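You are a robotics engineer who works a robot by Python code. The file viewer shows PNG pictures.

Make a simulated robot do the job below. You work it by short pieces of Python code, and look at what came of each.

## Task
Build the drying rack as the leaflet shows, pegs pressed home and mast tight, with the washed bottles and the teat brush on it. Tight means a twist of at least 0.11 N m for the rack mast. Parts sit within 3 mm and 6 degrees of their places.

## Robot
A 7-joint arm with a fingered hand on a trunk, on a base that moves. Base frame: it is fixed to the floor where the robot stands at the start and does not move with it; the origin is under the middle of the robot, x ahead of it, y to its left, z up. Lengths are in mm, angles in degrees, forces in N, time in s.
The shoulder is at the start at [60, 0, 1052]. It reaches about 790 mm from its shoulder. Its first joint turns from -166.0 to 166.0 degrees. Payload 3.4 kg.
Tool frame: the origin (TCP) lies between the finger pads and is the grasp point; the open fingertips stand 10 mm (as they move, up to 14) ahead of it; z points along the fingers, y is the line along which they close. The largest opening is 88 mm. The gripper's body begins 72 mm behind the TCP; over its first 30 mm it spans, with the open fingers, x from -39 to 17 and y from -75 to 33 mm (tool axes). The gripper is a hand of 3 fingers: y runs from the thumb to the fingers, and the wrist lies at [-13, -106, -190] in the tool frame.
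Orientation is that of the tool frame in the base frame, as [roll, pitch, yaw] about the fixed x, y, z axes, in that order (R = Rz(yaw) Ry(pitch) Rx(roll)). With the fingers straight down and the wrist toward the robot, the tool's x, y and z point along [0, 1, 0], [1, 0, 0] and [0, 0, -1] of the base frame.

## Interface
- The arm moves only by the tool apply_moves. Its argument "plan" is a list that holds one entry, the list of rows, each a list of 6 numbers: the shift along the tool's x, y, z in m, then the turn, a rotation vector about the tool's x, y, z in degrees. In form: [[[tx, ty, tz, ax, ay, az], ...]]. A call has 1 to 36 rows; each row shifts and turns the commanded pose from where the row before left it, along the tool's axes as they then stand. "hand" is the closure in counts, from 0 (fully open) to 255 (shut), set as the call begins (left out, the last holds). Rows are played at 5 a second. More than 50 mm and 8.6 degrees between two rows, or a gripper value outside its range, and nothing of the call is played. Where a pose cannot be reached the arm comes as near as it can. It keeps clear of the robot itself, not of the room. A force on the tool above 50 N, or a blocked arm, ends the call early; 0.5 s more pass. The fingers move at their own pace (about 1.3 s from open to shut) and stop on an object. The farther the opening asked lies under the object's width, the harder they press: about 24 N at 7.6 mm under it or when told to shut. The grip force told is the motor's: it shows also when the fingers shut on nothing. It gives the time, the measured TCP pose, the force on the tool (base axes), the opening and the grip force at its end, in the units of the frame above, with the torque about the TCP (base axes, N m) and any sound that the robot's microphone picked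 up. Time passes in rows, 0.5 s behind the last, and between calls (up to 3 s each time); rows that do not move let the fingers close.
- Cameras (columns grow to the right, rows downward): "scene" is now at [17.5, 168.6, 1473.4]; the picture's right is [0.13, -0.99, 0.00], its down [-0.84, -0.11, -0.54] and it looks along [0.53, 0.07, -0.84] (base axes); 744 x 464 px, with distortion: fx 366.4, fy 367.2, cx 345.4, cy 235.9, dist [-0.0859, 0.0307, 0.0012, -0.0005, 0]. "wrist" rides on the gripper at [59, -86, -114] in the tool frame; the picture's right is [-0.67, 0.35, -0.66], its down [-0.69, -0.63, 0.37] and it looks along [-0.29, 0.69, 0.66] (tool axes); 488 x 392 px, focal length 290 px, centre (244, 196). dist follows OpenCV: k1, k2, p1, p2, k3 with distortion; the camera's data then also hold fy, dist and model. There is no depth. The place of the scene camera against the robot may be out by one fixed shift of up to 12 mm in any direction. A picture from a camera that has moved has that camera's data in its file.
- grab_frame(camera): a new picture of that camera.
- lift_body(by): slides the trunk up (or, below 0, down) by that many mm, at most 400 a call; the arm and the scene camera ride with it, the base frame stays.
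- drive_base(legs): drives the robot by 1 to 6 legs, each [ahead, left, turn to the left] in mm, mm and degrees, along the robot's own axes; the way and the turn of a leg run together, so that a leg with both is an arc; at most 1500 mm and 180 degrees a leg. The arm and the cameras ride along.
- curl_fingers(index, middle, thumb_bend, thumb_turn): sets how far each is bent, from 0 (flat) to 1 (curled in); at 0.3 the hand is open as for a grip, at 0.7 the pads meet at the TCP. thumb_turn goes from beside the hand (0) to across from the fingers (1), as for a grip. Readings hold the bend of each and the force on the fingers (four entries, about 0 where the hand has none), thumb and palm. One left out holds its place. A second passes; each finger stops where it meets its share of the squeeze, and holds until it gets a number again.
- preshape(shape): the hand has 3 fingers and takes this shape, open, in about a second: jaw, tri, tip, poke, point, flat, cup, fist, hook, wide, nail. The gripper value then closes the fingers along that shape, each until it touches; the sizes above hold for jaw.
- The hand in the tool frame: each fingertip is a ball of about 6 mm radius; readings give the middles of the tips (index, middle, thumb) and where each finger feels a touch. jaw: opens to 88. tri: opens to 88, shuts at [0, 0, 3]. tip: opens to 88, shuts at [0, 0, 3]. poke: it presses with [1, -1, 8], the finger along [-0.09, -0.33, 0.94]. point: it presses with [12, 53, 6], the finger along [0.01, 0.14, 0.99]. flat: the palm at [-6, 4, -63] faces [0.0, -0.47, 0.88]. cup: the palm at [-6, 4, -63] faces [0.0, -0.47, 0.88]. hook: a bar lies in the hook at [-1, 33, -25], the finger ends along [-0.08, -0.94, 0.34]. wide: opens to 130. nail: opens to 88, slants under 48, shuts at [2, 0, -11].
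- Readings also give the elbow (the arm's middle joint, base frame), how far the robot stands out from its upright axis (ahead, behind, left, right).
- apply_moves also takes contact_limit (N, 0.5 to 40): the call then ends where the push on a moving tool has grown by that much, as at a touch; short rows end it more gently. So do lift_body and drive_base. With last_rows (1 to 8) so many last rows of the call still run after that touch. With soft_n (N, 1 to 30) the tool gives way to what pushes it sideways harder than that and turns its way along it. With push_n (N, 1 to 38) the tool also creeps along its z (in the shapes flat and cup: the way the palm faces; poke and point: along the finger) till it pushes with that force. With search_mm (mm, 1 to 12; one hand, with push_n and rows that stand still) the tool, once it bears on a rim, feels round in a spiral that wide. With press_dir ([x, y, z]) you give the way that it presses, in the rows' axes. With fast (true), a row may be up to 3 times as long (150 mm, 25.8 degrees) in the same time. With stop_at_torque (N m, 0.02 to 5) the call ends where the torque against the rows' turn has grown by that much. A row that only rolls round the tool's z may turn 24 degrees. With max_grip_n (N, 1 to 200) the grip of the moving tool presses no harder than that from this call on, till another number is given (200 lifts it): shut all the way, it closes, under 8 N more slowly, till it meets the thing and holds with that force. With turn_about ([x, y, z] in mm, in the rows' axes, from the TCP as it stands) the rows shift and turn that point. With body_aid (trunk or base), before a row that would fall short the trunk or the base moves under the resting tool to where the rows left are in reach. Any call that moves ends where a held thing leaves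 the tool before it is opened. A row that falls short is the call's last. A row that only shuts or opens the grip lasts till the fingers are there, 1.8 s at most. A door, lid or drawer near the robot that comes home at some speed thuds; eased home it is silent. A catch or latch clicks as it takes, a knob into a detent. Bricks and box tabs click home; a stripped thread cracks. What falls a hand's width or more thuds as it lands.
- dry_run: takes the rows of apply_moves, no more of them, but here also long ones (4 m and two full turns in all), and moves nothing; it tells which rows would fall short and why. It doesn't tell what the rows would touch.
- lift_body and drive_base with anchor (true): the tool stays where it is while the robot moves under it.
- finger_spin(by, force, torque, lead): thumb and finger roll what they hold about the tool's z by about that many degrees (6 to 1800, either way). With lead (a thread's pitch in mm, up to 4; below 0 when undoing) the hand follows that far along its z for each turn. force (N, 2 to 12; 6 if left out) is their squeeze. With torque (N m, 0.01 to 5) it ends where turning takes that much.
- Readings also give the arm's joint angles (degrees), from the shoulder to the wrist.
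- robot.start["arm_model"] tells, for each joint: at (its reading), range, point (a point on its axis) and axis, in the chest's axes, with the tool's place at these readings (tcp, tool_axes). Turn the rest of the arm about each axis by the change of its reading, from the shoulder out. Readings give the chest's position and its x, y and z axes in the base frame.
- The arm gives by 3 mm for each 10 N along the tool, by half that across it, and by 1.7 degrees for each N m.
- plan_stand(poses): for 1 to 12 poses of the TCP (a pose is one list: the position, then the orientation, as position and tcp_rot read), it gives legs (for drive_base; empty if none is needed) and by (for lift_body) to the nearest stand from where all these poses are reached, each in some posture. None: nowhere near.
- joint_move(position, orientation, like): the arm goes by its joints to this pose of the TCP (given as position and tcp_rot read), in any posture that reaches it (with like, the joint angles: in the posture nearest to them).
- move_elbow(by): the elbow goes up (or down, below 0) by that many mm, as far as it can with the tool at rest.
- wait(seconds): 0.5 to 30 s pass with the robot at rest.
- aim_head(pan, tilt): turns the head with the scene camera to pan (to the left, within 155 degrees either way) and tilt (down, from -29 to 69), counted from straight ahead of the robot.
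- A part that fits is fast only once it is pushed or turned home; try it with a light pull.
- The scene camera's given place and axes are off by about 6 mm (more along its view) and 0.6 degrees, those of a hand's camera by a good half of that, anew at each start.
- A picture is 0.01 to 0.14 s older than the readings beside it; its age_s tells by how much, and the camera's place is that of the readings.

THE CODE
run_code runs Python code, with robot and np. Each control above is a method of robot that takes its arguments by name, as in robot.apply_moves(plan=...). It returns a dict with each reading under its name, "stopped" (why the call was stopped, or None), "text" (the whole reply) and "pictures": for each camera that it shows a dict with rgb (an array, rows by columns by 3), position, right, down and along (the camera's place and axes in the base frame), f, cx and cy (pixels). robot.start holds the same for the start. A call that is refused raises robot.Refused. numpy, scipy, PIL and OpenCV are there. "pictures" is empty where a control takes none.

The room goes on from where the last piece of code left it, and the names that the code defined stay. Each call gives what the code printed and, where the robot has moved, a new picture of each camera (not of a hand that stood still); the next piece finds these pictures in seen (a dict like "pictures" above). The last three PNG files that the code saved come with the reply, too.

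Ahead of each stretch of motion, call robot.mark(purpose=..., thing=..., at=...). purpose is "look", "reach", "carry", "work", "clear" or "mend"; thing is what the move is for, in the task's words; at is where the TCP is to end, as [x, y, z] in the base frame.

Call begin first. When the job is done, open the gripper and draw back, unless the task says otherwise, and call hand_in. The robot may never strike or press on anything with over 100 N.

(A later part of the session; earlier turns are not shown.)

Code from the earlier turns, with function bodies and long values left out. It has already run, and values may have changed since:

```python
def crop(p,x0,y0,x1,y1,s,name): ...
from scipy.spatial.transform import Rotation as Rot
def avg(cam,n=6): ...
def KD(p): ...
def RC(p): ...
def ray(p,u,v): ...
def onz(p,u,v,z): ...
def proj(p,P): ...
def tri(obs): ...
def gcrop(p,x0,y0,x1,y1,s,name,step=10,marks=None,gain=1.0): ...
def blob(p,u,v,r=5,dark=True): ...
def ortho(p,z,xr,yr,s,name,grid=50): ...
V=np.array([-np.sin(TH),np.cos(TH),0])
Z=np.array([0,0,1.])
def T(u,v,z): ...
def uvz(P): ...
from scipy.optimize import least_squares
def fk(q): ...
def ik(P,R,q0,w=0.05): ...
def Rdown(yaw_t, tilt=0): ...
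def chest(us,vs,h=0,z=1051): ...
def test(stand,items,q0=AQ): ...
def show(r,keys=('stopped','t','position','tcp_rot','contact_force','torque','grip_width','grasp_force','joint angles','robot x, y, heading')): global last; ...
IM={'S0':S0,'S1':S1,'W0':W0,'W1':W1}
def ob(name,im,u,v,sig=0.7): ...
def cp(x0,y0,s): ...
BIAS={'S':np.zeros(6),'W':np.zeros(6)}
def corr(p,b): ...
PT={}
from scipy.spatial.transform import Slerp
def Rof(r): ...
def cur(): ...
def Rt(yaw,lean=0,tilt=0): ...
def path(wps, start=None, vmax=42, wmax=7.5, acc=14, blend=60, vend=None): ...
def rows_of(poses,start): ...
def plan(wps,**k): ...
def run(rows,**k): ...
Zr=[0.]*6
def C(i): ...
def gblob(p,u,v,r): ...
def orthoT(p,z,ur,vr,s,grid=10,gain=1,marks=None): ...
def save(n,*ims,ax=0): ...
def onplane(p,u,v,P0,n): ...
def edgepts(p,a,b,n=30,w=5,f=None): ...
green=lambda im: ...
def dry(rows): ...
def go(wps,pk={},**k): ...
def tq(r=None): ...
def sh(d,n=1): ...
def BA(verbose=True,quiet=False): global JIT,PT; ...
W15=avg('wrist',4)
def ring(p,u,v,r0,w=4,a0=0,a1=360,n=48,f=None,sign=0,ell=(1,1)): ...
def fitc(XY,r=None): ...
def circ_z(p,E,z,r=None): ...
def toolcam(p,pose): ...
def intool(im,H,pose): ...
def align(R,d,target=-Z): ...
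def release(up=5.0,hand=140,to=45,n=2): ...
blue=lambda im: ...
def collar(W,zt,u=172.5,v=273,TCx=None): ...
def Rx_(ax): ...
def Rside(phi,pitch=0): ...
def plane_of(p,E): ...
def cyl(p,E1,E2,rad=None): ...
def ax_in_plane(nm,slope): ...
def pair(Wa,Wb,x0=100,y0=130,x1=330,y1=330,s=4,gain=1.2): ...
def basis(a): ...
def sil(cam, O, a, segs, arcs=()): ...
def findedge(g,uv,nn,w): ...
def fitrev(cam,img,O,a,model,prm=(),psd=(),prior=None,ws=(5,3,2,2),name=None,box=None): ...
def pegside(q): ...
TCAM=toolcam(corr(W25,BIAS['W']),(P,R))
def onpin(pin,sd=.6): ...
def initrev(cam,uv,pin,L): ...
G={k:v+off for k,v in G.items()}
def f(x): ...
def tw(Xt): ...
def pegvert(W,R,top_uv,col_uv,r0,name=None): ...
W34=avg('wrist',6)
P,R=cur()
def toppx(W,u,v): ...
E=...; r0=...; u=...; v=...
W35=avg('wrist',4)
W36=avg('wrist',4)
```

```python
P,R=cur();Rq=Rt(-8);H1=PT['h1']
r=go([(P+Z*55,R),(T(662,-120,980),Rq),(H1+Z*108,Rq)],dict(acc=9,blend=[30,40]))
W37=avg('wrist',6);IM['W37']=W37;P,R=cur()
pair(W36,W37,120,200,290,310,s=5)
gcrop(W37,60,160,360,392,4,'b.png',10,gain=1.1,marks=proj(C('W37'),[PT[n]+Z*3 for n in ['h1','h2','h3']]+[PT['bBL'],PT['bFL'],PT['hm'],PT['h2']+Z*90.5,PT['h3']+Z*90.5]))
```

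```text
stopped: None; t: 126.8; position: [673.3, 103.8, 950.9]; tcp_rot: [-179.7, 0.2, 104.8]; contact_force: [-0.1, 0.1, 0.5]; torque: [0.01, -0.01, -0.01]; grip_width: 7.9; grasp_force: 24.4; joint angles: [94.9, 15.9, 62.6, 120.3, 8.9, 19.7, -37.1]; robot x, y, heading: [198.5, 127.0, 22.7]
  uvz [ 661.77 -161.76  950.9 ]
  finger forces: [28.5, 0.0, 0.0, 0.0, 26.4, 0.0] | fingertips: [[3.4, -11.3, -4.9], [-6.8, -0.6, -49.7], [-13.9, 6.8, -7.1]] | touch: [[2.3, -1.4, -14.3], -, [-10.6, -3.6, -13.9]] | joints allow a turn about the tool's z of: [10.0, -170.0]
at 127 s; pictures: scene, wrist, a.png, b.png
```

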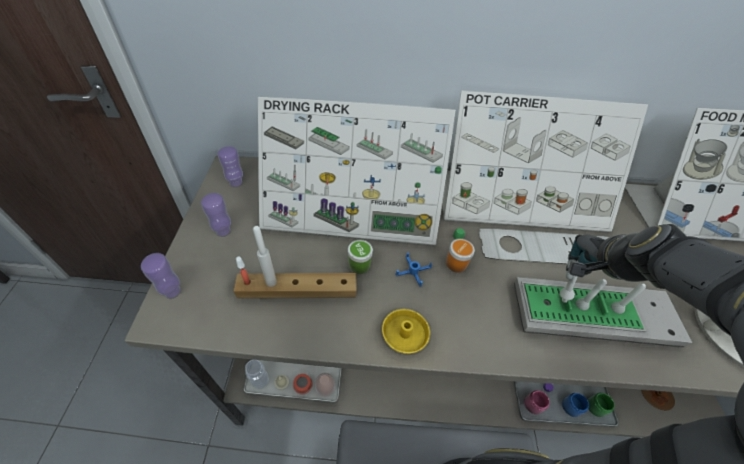

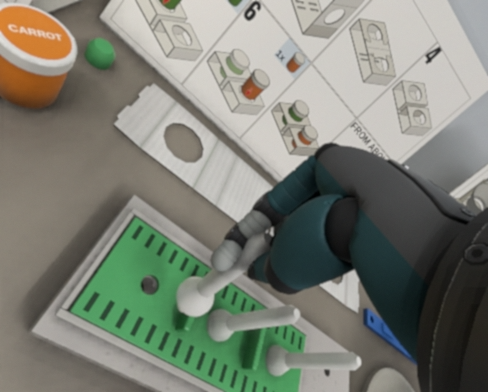

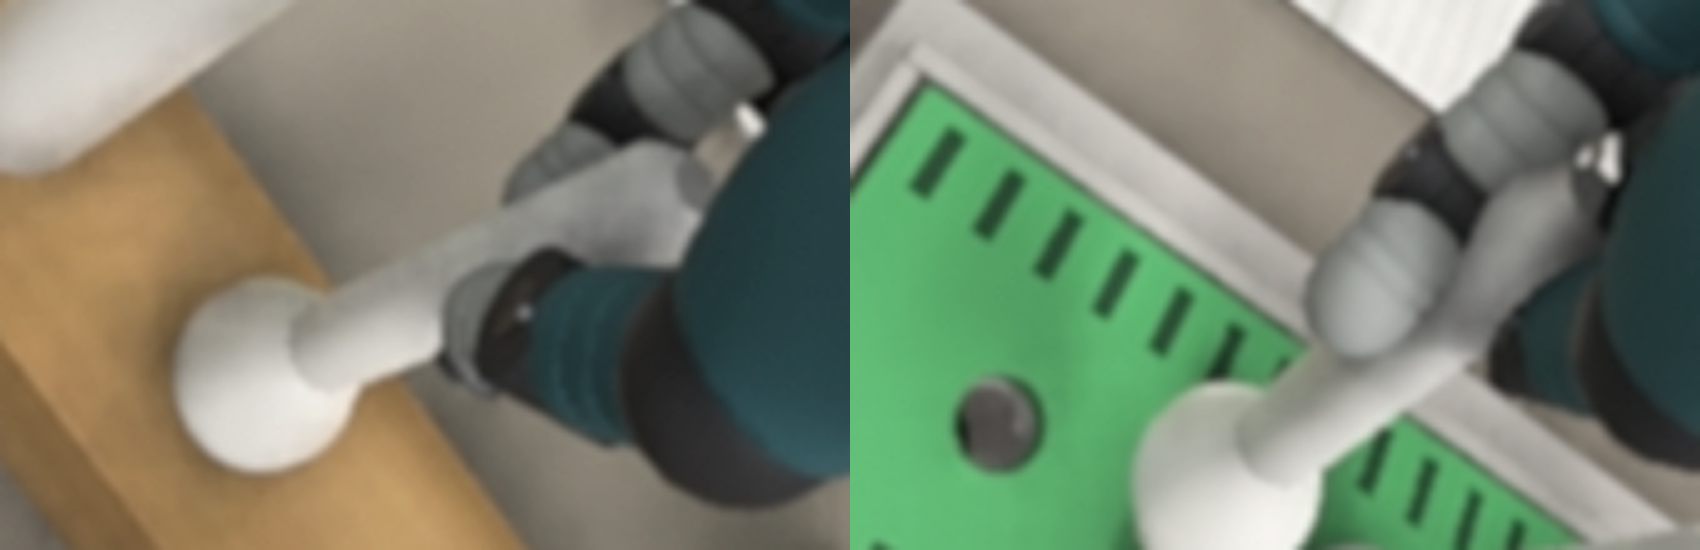

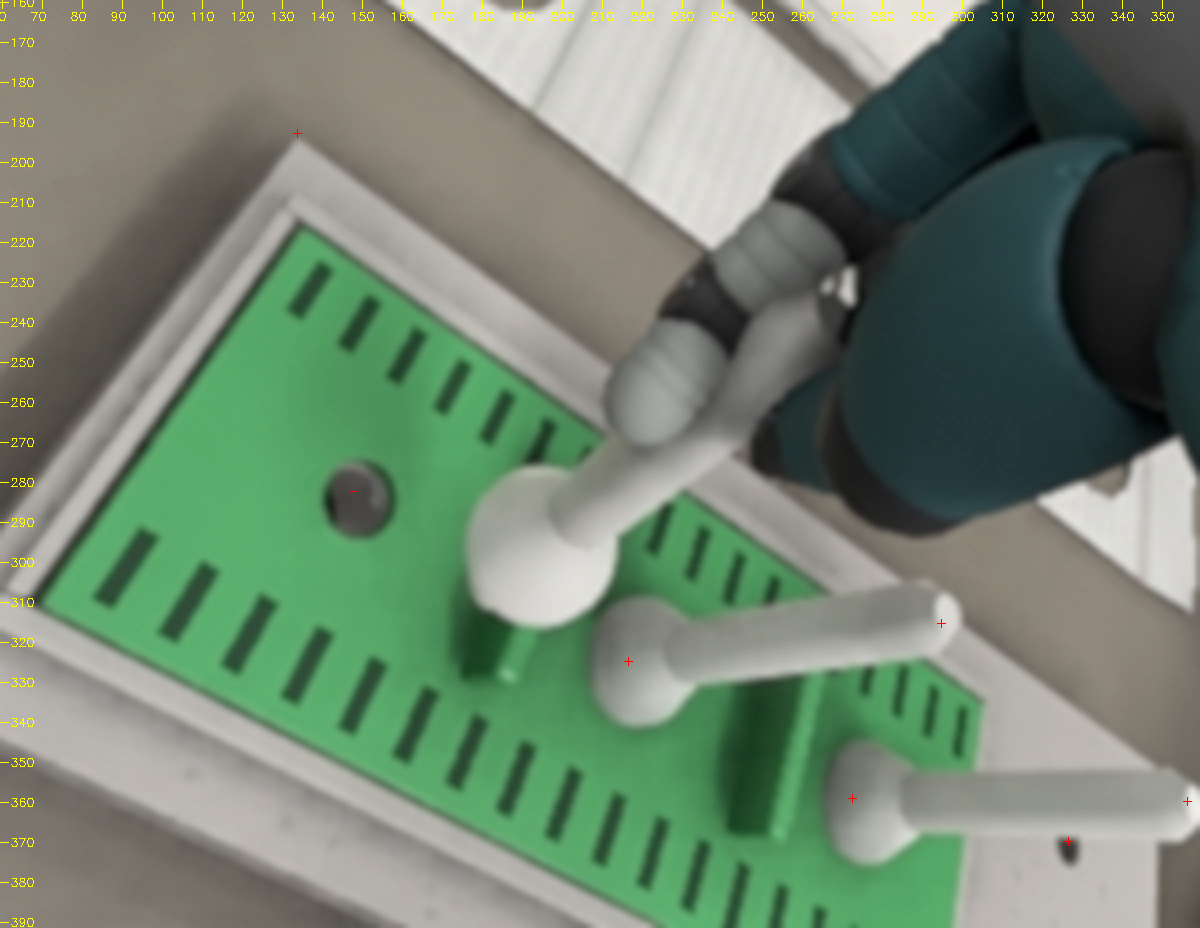

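```python
W38=avg('wrist',6);IM['W38']=W38;S9=avg('scene',6)
print('moved?',np.abs(W38['rgb'].astype(int)-W37['rgb'])[220:320,170:280].max())
gcrop(W38,160,210,290,335,9,'a.png',10,gain=1.3)
gcrop(S9,530,240,630,325,12,'b.png',10,gain=1.2)
```

```text
moved? 7
at 127 s; pictures: a.png, b.png
```

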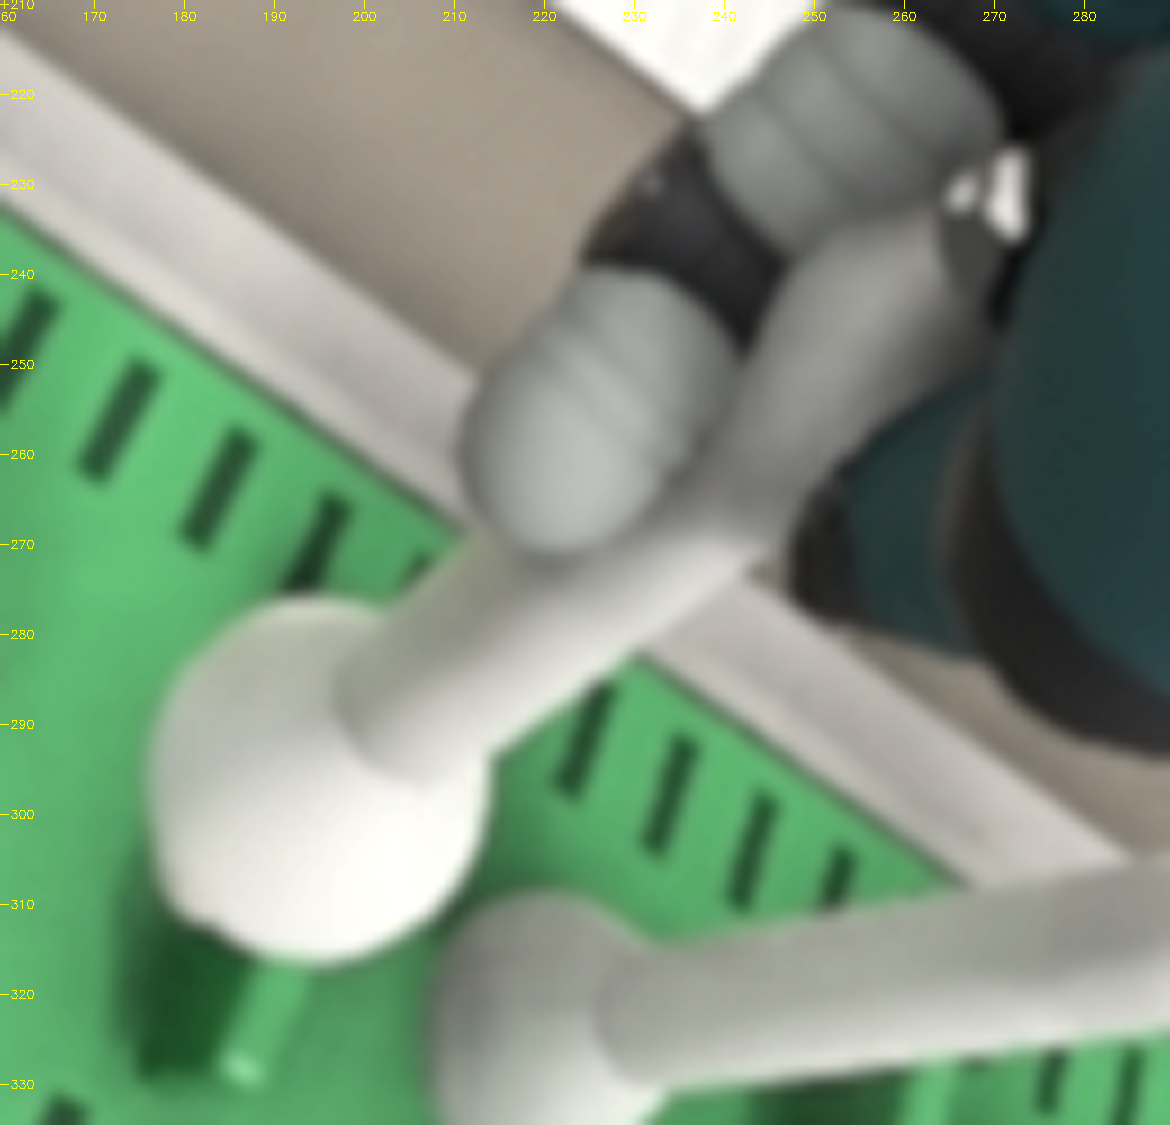

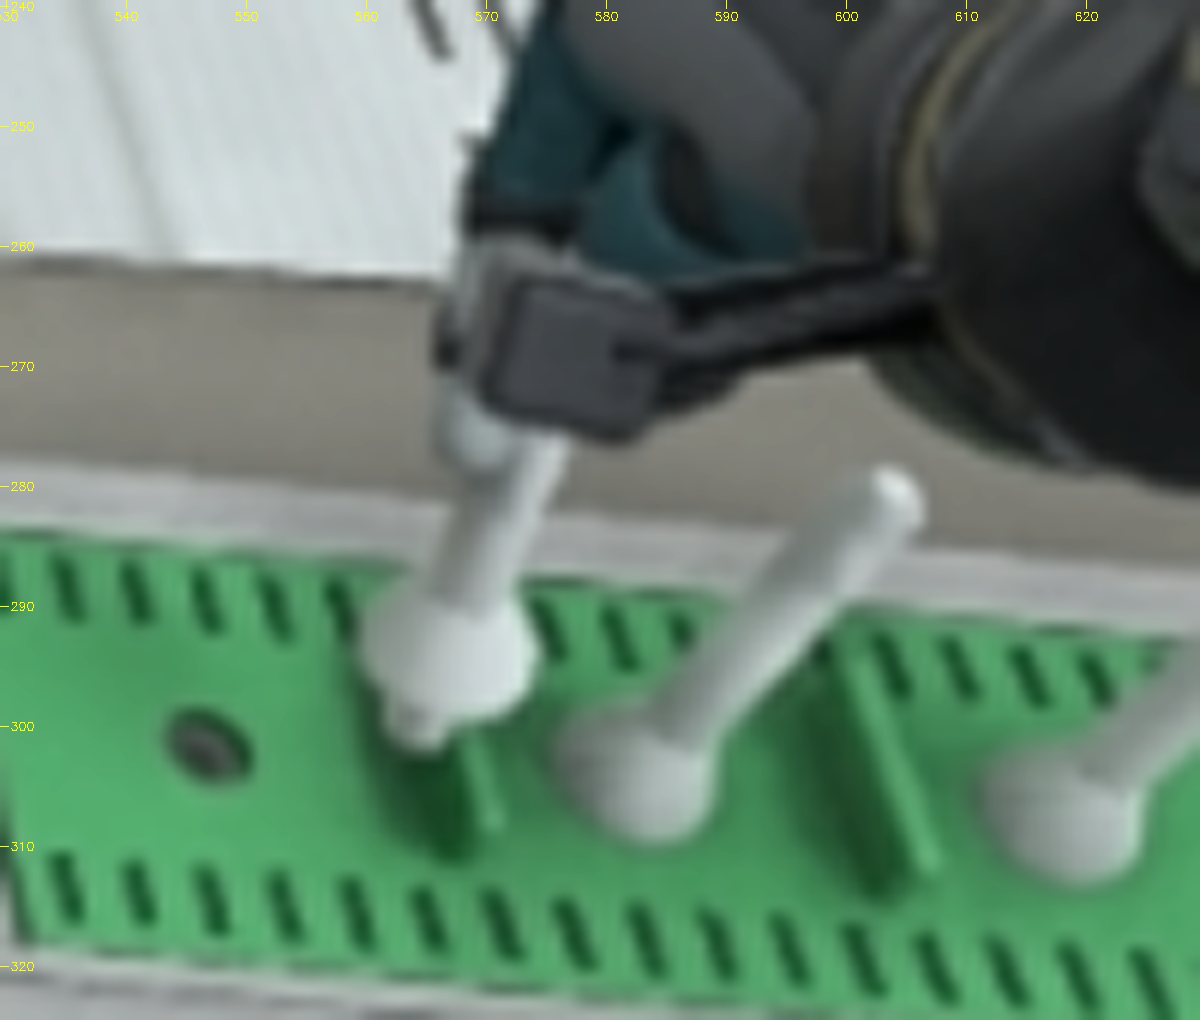

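```python
u,v=195,296.5
for _ in range(2):
    E=np.r_[ring(W38,u,v,19.5,w=3,a0=0,a1=110,n=18,f=blue,sign=-1),ring(W38,u,v,19.5,w=3,a0=160,a1=285,n=20,f=blue,sign=-1)];(u,v),r0,_=fitc(E)
Es=edgepts(W38,(216,291.5),(228,283.2),n=8,w=3,f=blue)
s9=corr(S9,BIAS['S']);c=cp(530,240,12)
doff=np.array(c(897,488))-proj(s9,PT['h2']+Z*90.5)[0];doff2=np.array(c(208,745))-proj(s9,G['g1'])[0];print(doff,doff2)
# reading error of this picture from static points
def f(x):
    q=corr(W38,BIAS['W']+x);return np.r_[(proj(q,[G['g1'],PT['bBL'],PT['hm'],PT['h2']+Z*90.5])-[(148.8,284.2),(134.3,193.6),(326.7,371),(295.8,312.3)]).ravel()/np.repeat([.3,.7,.6,1.],2),x[:3]/1.5,x[3:]/.12]
s=least_squares(f,np.zeros(6));JIT['W38']=s.x;print('jit',s.x,s.fun[:8])
qq=C('W38');tw=lambda Xt:qq['position']+RC(qq)@RC(TCAM).T@(Xt-TCAM['position'])
def f(x,use=1):
    top=x[:3];a=np.array([x[3],x[4],-1]);a/=np.linalg.norm(a);cc=top-a*84.6
    X=np.array([onplane(TCAM,*e,cc,a) for e in E])
    ds=[]
    for e in Es:
        o,d=ray(TCAM,*e);n=np.cross(d,a);n/=np.linalg.norm(n);ds.append(abs((top-o)@n)-5.9)
    return np.r_[(proj(TCAM,top)[0]-(267.3,236.7))/1.,(np.linalg.norm(X-cc,axis=1)-13.0)/.4,np.array(ds)/.5,np.cross(np.array([-5.3,-3,-14.1])-top,a)/1.0,
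       use*(proj(s9,[tw(top-a*85.5),tw(top-a*106.5)])+(doff+doff2)/2-[c(448,648),c(414,722)]).ravel()/.4]
for use in (0,1):
    s=least_squares(f,[-3,-3,-21,.25,0],args=(use,),loss='soft_l1');x=s.x;a=np.array([x[3],x[4],-1]);a/=np.linalg.norm(a);tipt=x[:3]-a*107.5
    print(use,x[:3],a,'tip',tipt,uvz(tw(tipt)),np.round(s.fun[[0,1,-7,-6,-5,-4,-3,-2,-1]],1),np.abs(s.fun[2:-7]).mean())
```

```text
[-0.74 -1.52] [ 0.11 -0.24]
jit [-0.14 -0.77  0.27  0.08  0.07  0.14] [ 0.63 -2.22 -1.29  1.3   0.2  -0.13 -0.6   4.8 ]
0 [ -0.67  -4.86 -29.11] [ 0.22  0.05 -0.97] tip [-24.47  -9.88  75.6 ] [ 651.34 -183.81  875.94] [ 0.6  1.9 -2.5 -1.2 -0.6 -0.  -0.   0.  -0. ] 0.5414657447521499
1 [ -1.    -4.44 -28.68] [ 0.22  0.05 -0.97] tip [-24.63  -9.8   76.05] [ 651.4  -183.98  875.48] [ 0.7  1.9 -2.1 -1.  -0.5 -0.4 -1.7  0.7 -0.9] 0.5640532558948508
at 127 s; pictures: none, as the robot has not moved
```

```python
def fitwedge(W,E,Es,topuv,x0,rc=13.15,pin=(-5.3,-3,-14.1),extra=None):
    def f(x):
        top=x[:3];a=np.array([x[3],x[4],-1]);a/=np.linalg.norm(a);cc=top-a*84.6
        X=np.array([onplane(TCAM,*e,cc,a) for e in E]);ds=[]
        for e in Es:
            o,d=ray(TCAM,*e);n=np.cross(d,a);n/=np.linalg.norm(n);ds.append(abs((top-o)@n)-5.9)
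        return np.r_[(proj(TCAM,top)[0]-topuv)/1.,(np.linalg.norm(X-cc,axis=1)-rc)/.8,np.array(ds)/.7,np.cross(np.array(pin)-top,a)/1.0]
    s=least_squares(f,x0,loss='soft_l1');x=s.x;a=np.array([x[3],x[4],-1]);a/=np.linalg.norm(a)
    return x,a,x[:3]-a*107.5,s.fun
xw,aw,tipt,fun=fitwedge(W38,E,Es,(267.3,236.7),[-3,-3,-21,.25,0]);print(xw,aw,tipt,np.round(fun[[0,1,-3,-2,-1]],1))
IM['W38']=W38
H=P+R@intool('W38',G['g1']+T(.0,.3,0),(P,R));print(uvz(H))
R1=align(R,-aw);P1=H+Z*7-R1@tipt
Pm=(P+R@tipt+H+Z*22)/2+Z*2;Rm_=Slerp([0,1],Rot.from_matrix([R,R1]))(.6).as_matrix()
r=go([(H+Z*22-R1@tipt,R1),(P1,R1)],dict(vmax=20,wmax=3.5,acc=5,blend=8))
W39=avg('wrist',6);IM['W39']=W39;P,R=cur()
pair(W38,W39,140,210,290,350,s=6,gain=1.3)
```

```text
[ -1.79  -2.69 -27.3    0.22   0.06] [ 0.22  0.06 -0.97] [-25.27  -9.46  77.38] [ 0.7  1.1 -0.5 -0.5 -0.2]
[ 661.67 -163.73  847.86]
stopped: None; t: 128.7; position: [677.9, 110.4, 936.4]; tcp_rot: [176.4, -13.1, 105.1]; contact_force: [-0.1, 0.2, -0.7]; torque: [-0.01, 0.0, 0.03]; grip_width: 8.5; grasp_force: 24.0; joint angles: [101.3, 30.1, 66.6, 118.7, 13.6, 20.5, -44.1]; robot x, y, heading: [198.5, 127.1, 22.7]
  uvz [ 668.55 -157.42  936.4 ]
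  finger forces: [28.6, 9.8, 0.1, 0.0, 28.3, 0.0] | fingertips: [[4.9, -13.4, -5.6], [-8.1, -0.4, -49.9], [-12.4, 6.3, -6.2]] | touch: [[1.5, -1.9, -15.9], [-5.0, -5.0, -31.4], [-9.7, -6.4, -21.5]] | joints allow a turn about the tool's z of: [30.0, -160.0]
at 129 s; pictures: scene, wrist, a.png
```

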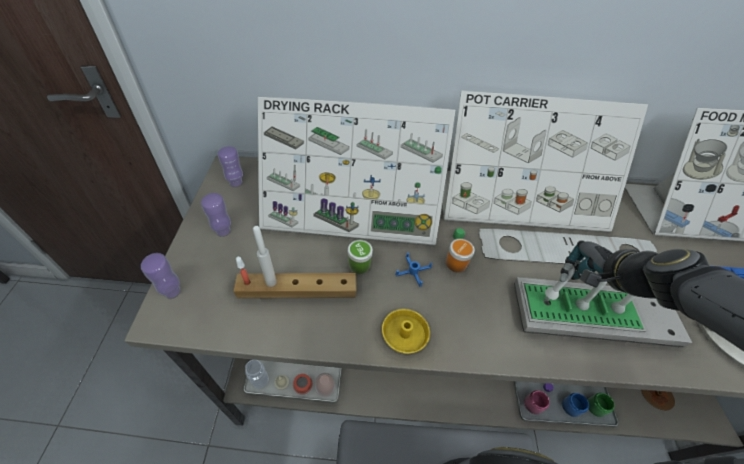

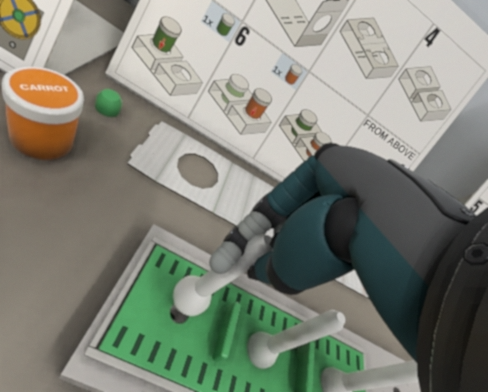

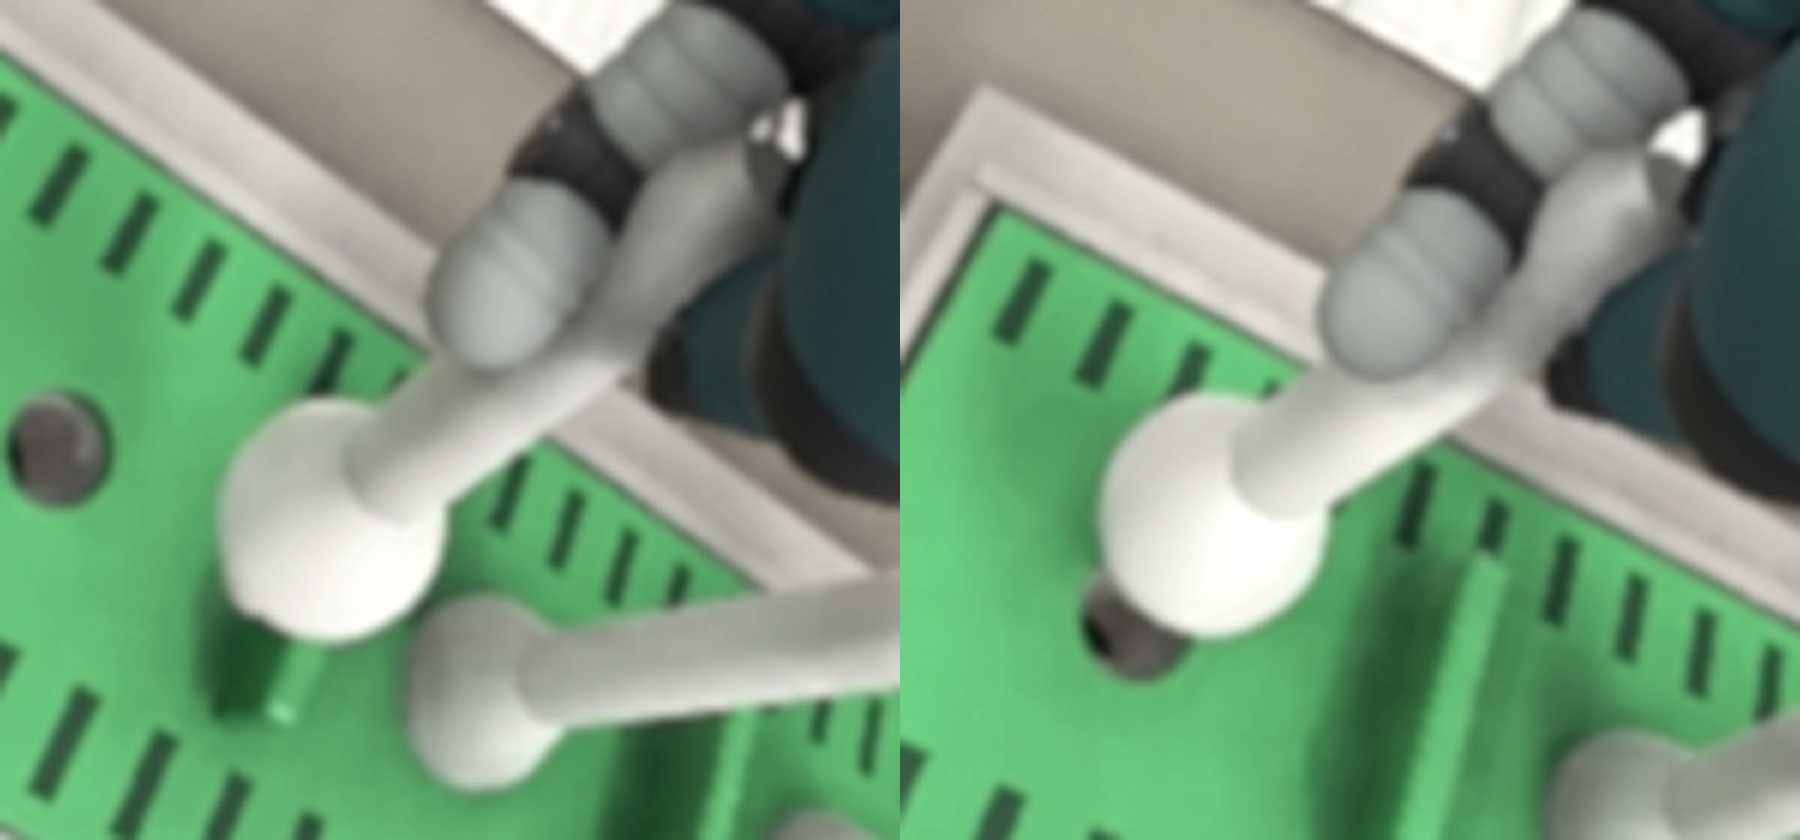

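```python
W40=avg('wrist',6);IM['W40']=W40;print('moved?',np.abs(W40['rgb'].astype(int)-W39['rgb'])[220:320,170:280].max())
u,v=192,295.5
for _ in range(2):
    E=np.r_[ring(W40,u,v,19.5,w=3,a0=0,a1=110,n=18,f=blue,sign=-1),ring(W40,u,v,19.5,w=3,a0=160,a1=285,n=20,f=blue,sign=-1)];(u,v),r0,_=fitc(E)
Es=edgepts(W40,(215,292),(229,283.5),n=8,w=3,f=blue)
Eh=ring(W40,179.5,313.7,9.3,w=3,a0=30,a1=240,n=24,f=green,sign=1)
xw,aw,tipt,fun=fitwedge(W40,E,Es,(267.5,238.3),xw,pin=(-4.8,-4.6,-18.5));print(xw,aw,tipt,np.round(fun[[0,1,-3,-2,-1]],1),r0)
def f(x):
    q=corr(W40,BIAS['W']+x);X=np.array([onz(q,*e,848) for e in Eh])
    return np.r_[(np.linalg.norm(X-G['g1'],axis=1)-7.15)/.5,(proj(q,[PT['bBL'],PT['bFL'],PT['carrot'],PT['ktop']])-[(154.3,224),(60,376),(42.5,88.5),(111.5,97)]).ravel()/np.array([.7,.7,.9,.9,2,2,2,2]),x[:3]/1.5,x[3:]/.12]
s=least_squares(f,np.zeros(6),loss='soft_l1');JIT['W40']=s.x;print('jit',s.x,s.fun[24:32])
Ht=intool('W40',G['g1']+T(0,.3,0),(P,R));dlt=R@(Ht-tipt);print('hole minus tip',uvz(dlt),'axis',uvz(R@aw))
gcrop(W40,160,210,290,335,9,'a.png',10,gain=1.2,marks=np.r_[E,Es,Eh,proj(TCAM,[xw[:3],tipt,Ht])])
```

```text
moved? 8
[ -1.98  -4.24 -27.83   0.19   0.06] [ 0.19  0.05 -0.98] [-22.4  -10.09  77.55] [ 0.7  1.8 -0.2 -1.  -0.1] 19.50493750493172
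jit [ 0.83 -1.62  1.32  0.09 -0.02 -0.04] [-1.6   0.5   0.99  0.76  0.62 -0.61 -1.3  -1.39]
hole minus tip [-2.48 -2.24 -7.84] axis [-0.01 -0.04  1.  ]
at 129 s; pictures: a.png
```

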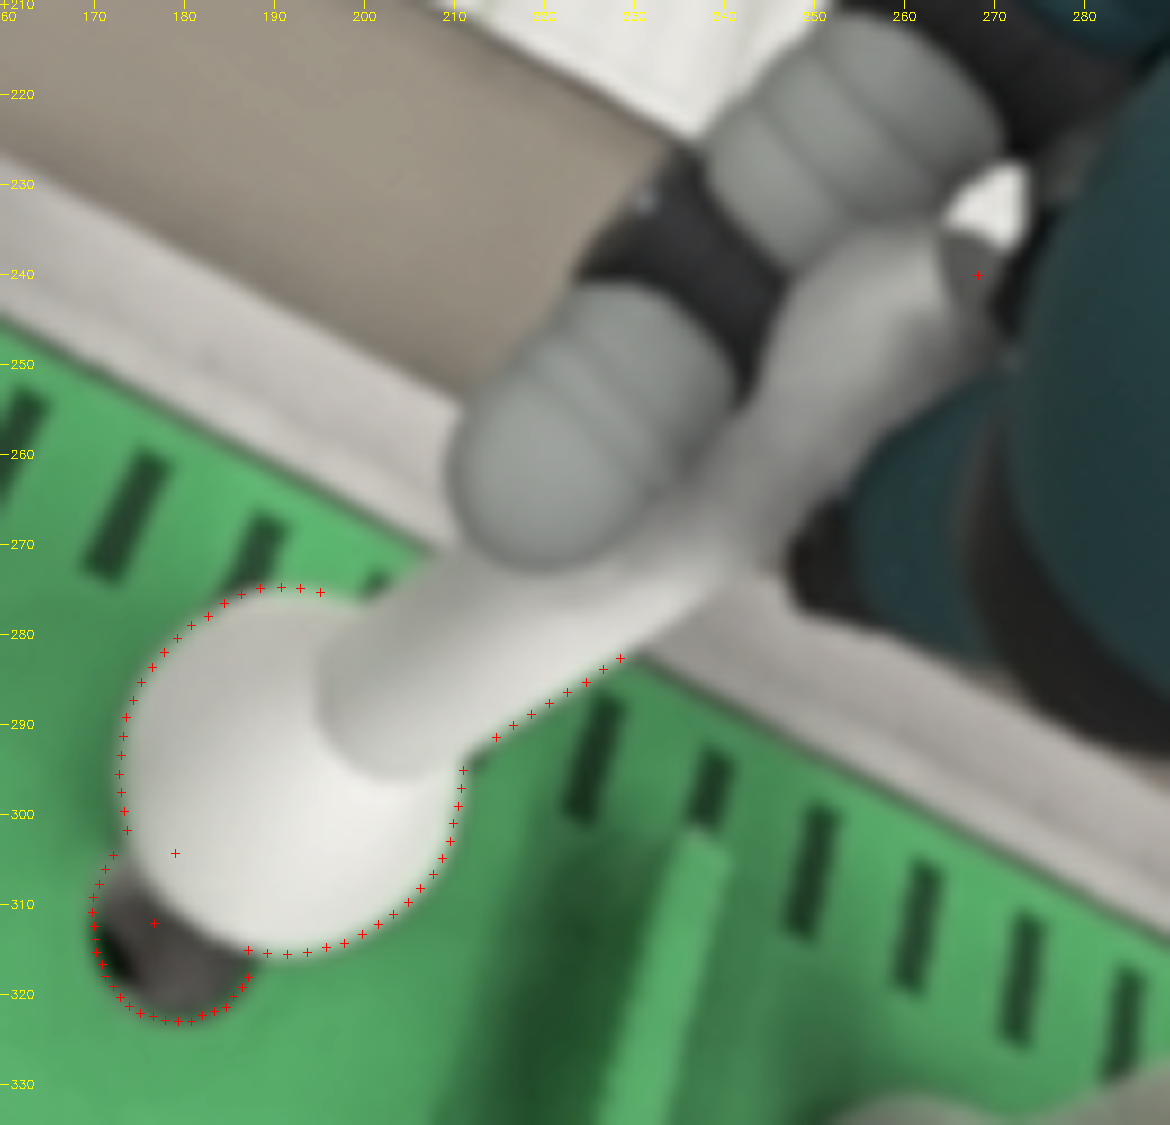

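```python
print(TCAM['position'],toolcam(corr(W40,BIAS['W']),(P,R))['position'],toolcam(W40,(P,R))['position'],toolcam(robot.start['pictures']['wrist'],(np.array(robot.start['position']),Rof(robot.start)))['position'])
def intool(im,H,pose=None):
    q=C(im);return TCAM['position']+RC(TCAM)@RC(q).T@(H-q['position'])
def worldR(im): return RC(C(im))@RC(TCAM).T
Ht=intool('W40',G['g1']+T(0,.3,0));print(proj(TCAM,Ht),proj(C('W40'),G['g1']));dlt=R@(Ht-tipt);print('hole minus tip',uvz(dlt),'axis',uvz(R@aw))
```

```text
[  58.69  -89.16 -116.79] [  59.86  -90.03 -117.13] [  59.92  -86.43 -113.17] [  59.4   -85.3  -112.85]
[[178.91 312.24]] [[179.28 312.4 ]]
hole minus tip [-1.78 -3.97 -8.27] axis [-0.01 -0.04  1.  ]
at 129 s; pictures: none, as the robot has not moved
```

```python
R1=align(R,-aw);H=P+R@Ht
poses=[(H+Z*5.5-R1@tipt,R1),(H+Z*3-R1@tipt,R1)]+[(H-Z*k-R1@tipt,R1) for k in (0,3,6,9,12,15)]
poses[0]=((P+poses[1][0])/2+ (poses[0][0]-poses[1][0])*.3,Slerp([0,1],Rot.from_matrix([R,R1]))(.6).as_matrix())
P0z=P[2];r=run(rows_of(poses,(P,R)),contact_limit=5);print(*tq())
W41=avg('wrist',6);IM['W41']=W41;P,R=cur();print('tip went',uvz(P+R@tipt-H))
pair(W40,W41,140,210,290,350,s=6,gain=1.3)
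```

```text
stopped: None; t: 130.7; position: [678.0, 108.9, 914.8]; tcp_rot: [176.4, -10.7, 105.1]; contact_force: [-0.1, 0.2, 4.6]; torque: [-0.05, -0.02, -0.01]; grip_width: 8.6; grasp_force: 24.3; joint angles: [98.1, 31.6, 63.2, 120.1, 11.6, 15.9, -44.9]; robot x, y, heading: [198.5, 127.0, 22.7]
  uvz [ 668.06 -158.85  914.8 ]
  finger forces: [24.9, 10.8, 0.0, 0.1, 25.3, 0.1] | fingertips: [[5.3, -15.2, -7.0], [-8.2, -1.0, -50.7], [-11.7, 8.4, -6.2]] | touch: [[2.5, -2.3, -16.2], [-6.4, -5.6, -32.3], [-9.0, -6.1, -22.6]] | joints allow a turn about the tool's z of: [20.0, -170.0]
F [-0.02  0.22  4.6 ] Fm [0. 0. 0.] T(Nmm) [-53.85   0.66 -10.  ]
tip went [  0.86  -0.82 -13.09]
at 131 s; pictures: scene, wrist, a.png
```

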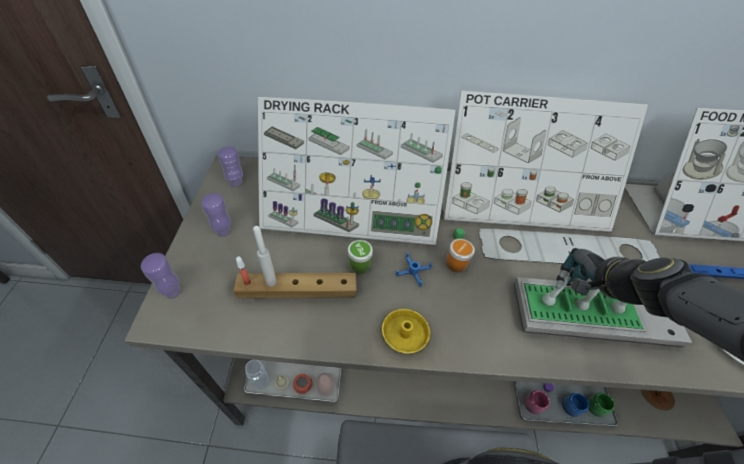

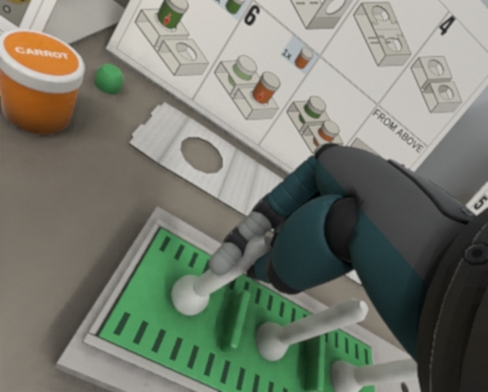

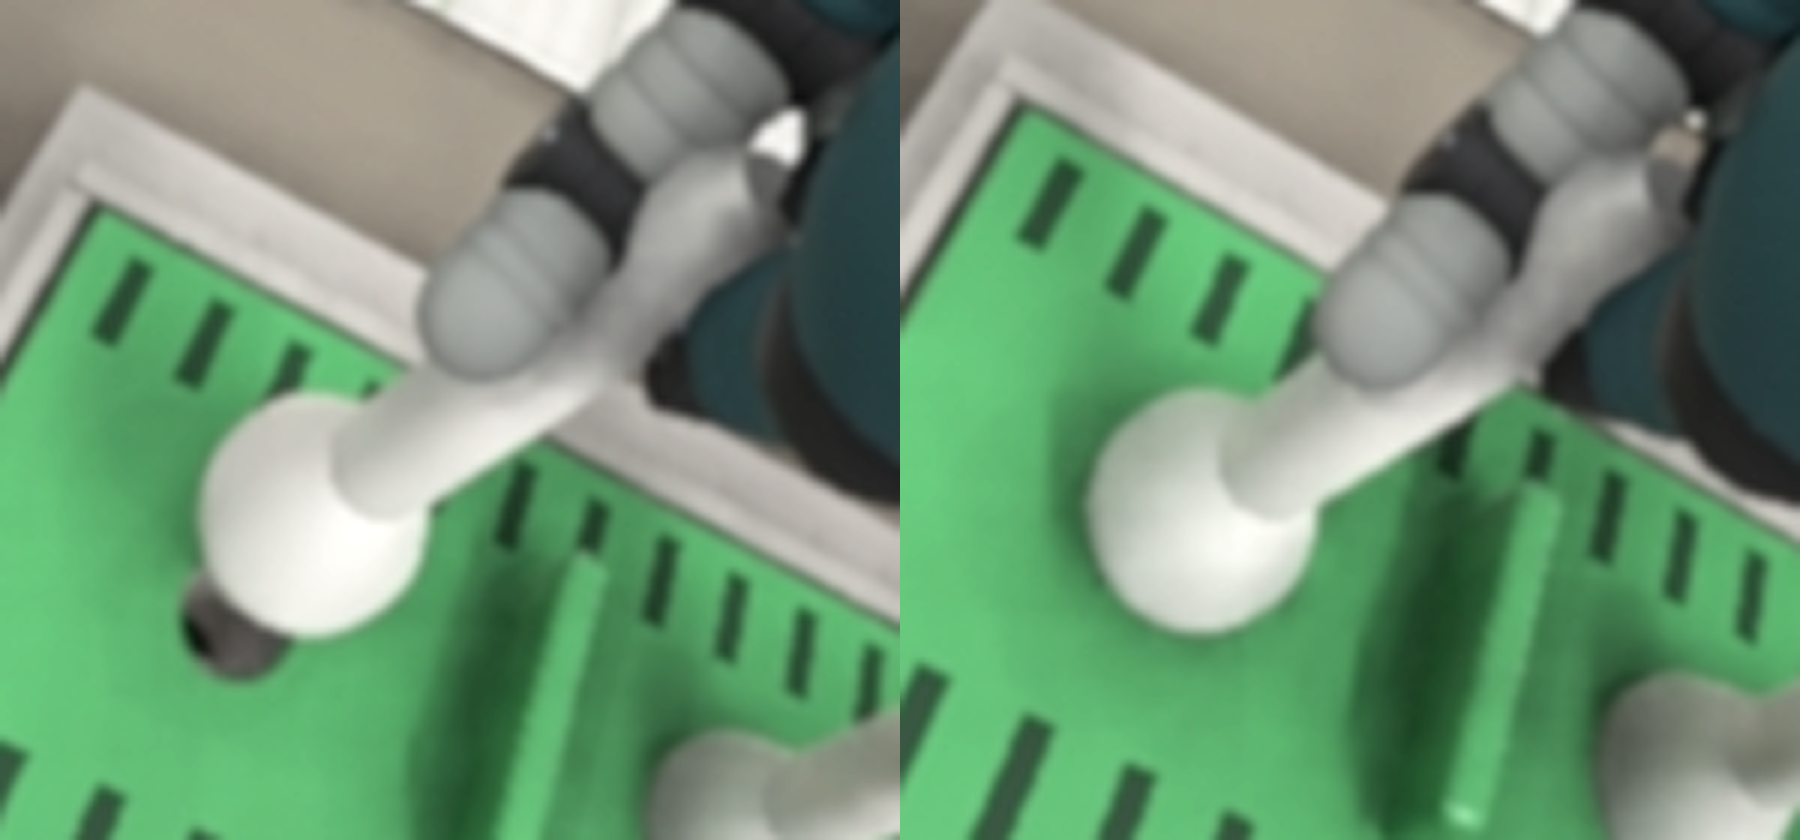

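```python
robot.mark(purpose='work',thing='third peg (press home)',at=(P-Z*7).tolist())
r=run([Zr]*8,push_n=20,press_dir=(R.T@-Z).tolist());print(*tq())
W42=avg('wrist',6);P,R=cur();pair(W41,W42,140,210,290,350,s=6,gain=1.3)
```

```text
stopped: None; t: 132.6; position: [677.4, 109.1, 905.8]; tcp_rot: [176.5, -10.5, 105.1]; contact_force: [1.5, 1.1, 18.8]; torque: [-0.11, 0.12, -0.01]; grip_width: 8.3; grasp_force: 23.8; joint angles: [96.6, 32.8, 61.7, 120.2, 10.9, 14.5, -45.1]; robot x, y, heading: [198.5, 127.1, 22.7]
  uvz [ 667.59 -158.43  905.8 ]
  mean force: [0.72, 0.83, 11.6] | finger forces: [27.8, 15.8, 0.0, 0.1, 25.2, 0.1] | fingertips: [[5.5, -17.4, -8.5], [-8.2, -1.0, -50.7], [-11.3, 8.2, -6.6]] | touch: [[3.4, -5.3, -16.8], [-5.4, -6.2, -34.0], [-9.2, -7.0, -23.1]] | joints allow a turn about the tool's z of: [20.0, -170.0] | heard: snap
F [ 1.81  0.44 18.8 ] Fm [ 0.98  0.49 11.6 ] T(Nmm) [-55.7  152.96 -10.  ]
at 133 s; pictures: scene, wrist, a.png
```

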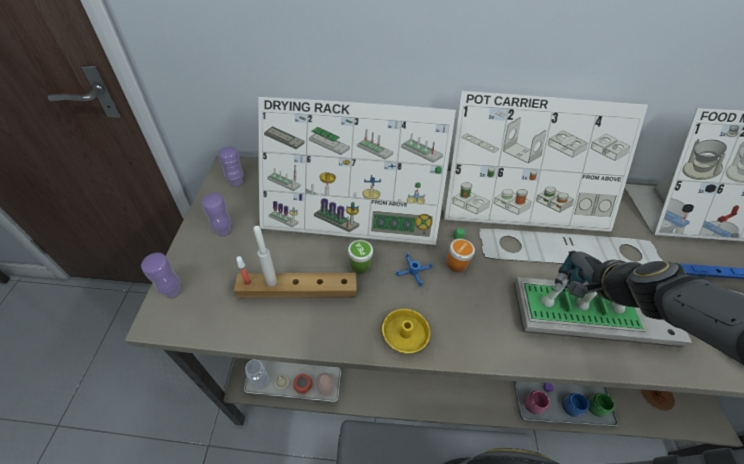

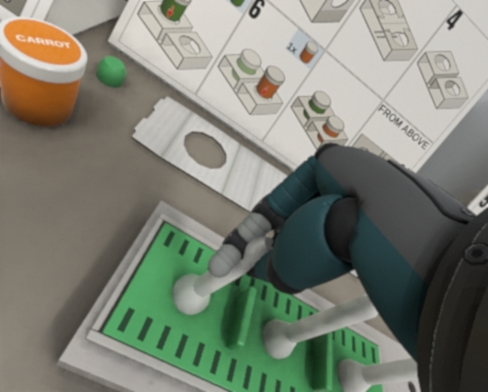

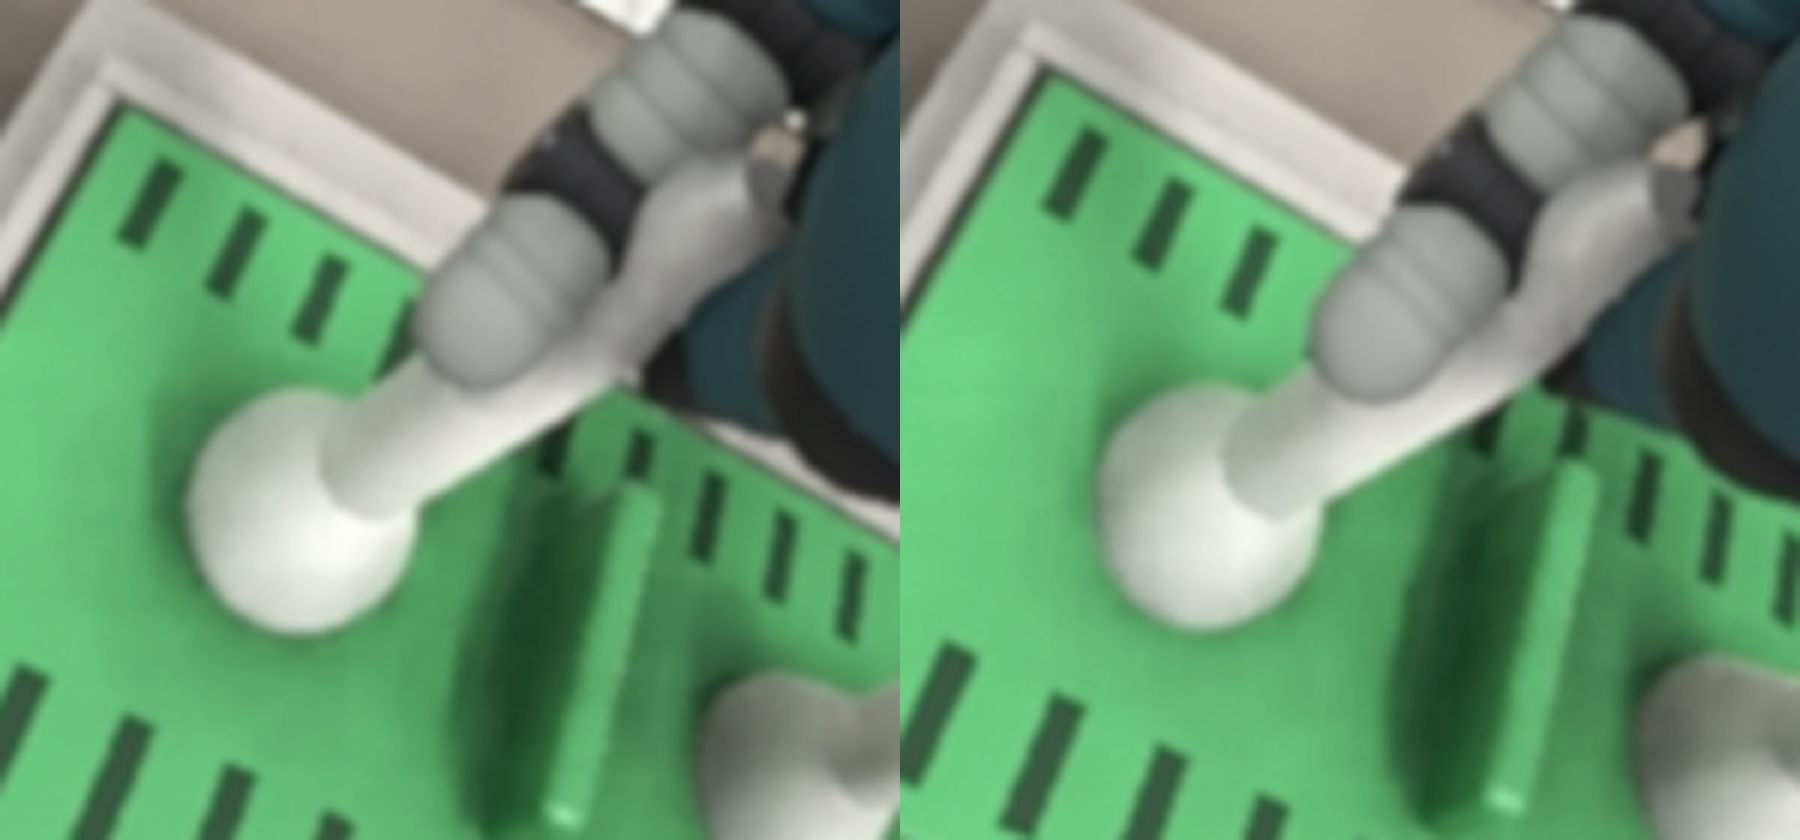

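```python
robot.mark(purpose='clear',thing='third peg',at=(P+Z*65).tolist())
r=run(sh(Z*5.5)+[Zr]*4,hand=140,max_grip_n=200);print(*tq())
P,R=cur()
if max(r['finger forces'])<2:
    r=go([(P+Z*45,R),(P+Z*75+V*25,Rt(-5))],dict(acc=12,blend=15))
W43=avg('wrist',6);IM['W43']=W43;P,R=cur()
gcrop(W43,60,160,420,392,3,'a.png',20,gain=1.1,marks=proj(C('W43'),[PT['bBL'],PT['bFL'],PT['hm']]+[PT[n]+Z*90.5 for n in ['h1','h2','h3']]))
S10=avg('scene',6);gcrop(S10,505,250,705,355,7,'b.png',10,marks=proj(corr(S10,BIAS['S']),[PT[n] for n in ['bBL','bFL','bBR','hm','hb']]+[PT[n]+Z*90.5 for n in ['h1','h2','h3']]))
```

```text
stopped: None; t: 134.2; position: [676.2, 107.9, 905.7]; tcp_rot: [176.6, -10.8, 105.0]; contact_force: [-0.7, -1.2, 0.6]; torque: [0.02, 0.0, -0.01]; grip_width: 39.8; grasp_force: 0.0; joint angles: [97.1, 33.0, 62.1, 120.5, 11.0, 14.4, -45.3]; robot x, y, heading: [198.5, 127.0, 22.7]
  uvz [ 666.02 -159.08  905.7 ]
  mean force: [0.46, -0.23, 2.21] | finger forces: [0.0, 0.7, 0.0, 0.1, 0.0, 0.0] | fingertips: [[-0.4, 25.8, 4.4], [-7.1, -2.6, -38.9], [0.1, -26.5, 2.7]] | touch: [-, [-3.9, -0.2, -24.3], -] | joints allow a turn about the tool's z of: [20.0, -170.0]
F [-1.11 -0.84  0.6 ] Fm [ 0.34 -0.39  2.21] T(Nmm) [ 18.48  -7.65 -10.  ]
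stopped: None; t: 135.9; position: [668.1, 131.5, 980.0]; tcp_rot: [179.8, 0.1, 107.3]; contact_force: [0.2, 0.5, -0.7]; torque: [0.01, 0.01, -0.04]; grip_width: 39.0; grasp_force: 0.0; joint angles: [105.7, 9.9, 76.0, 120.7, 16.2, 24.2, -40.4]; robot x, y, heading: [198.5, 127.0, 22.7]
  uvz [ 667.57 -134.18  980.  ]
  finger forces: [0.0, 0.0, 0.1, 0.0, 0.0, 0.0] | fingertips: [[-0.4, 25.8, 4.4], [-6.6, -3.5, -39.3], [0.1, -26.5, 2.7]] | joints allow a turn about the tool's z of: [20.0, -160.0]
at 136 s; pictures: scene, wrist, a.png, b.png
```

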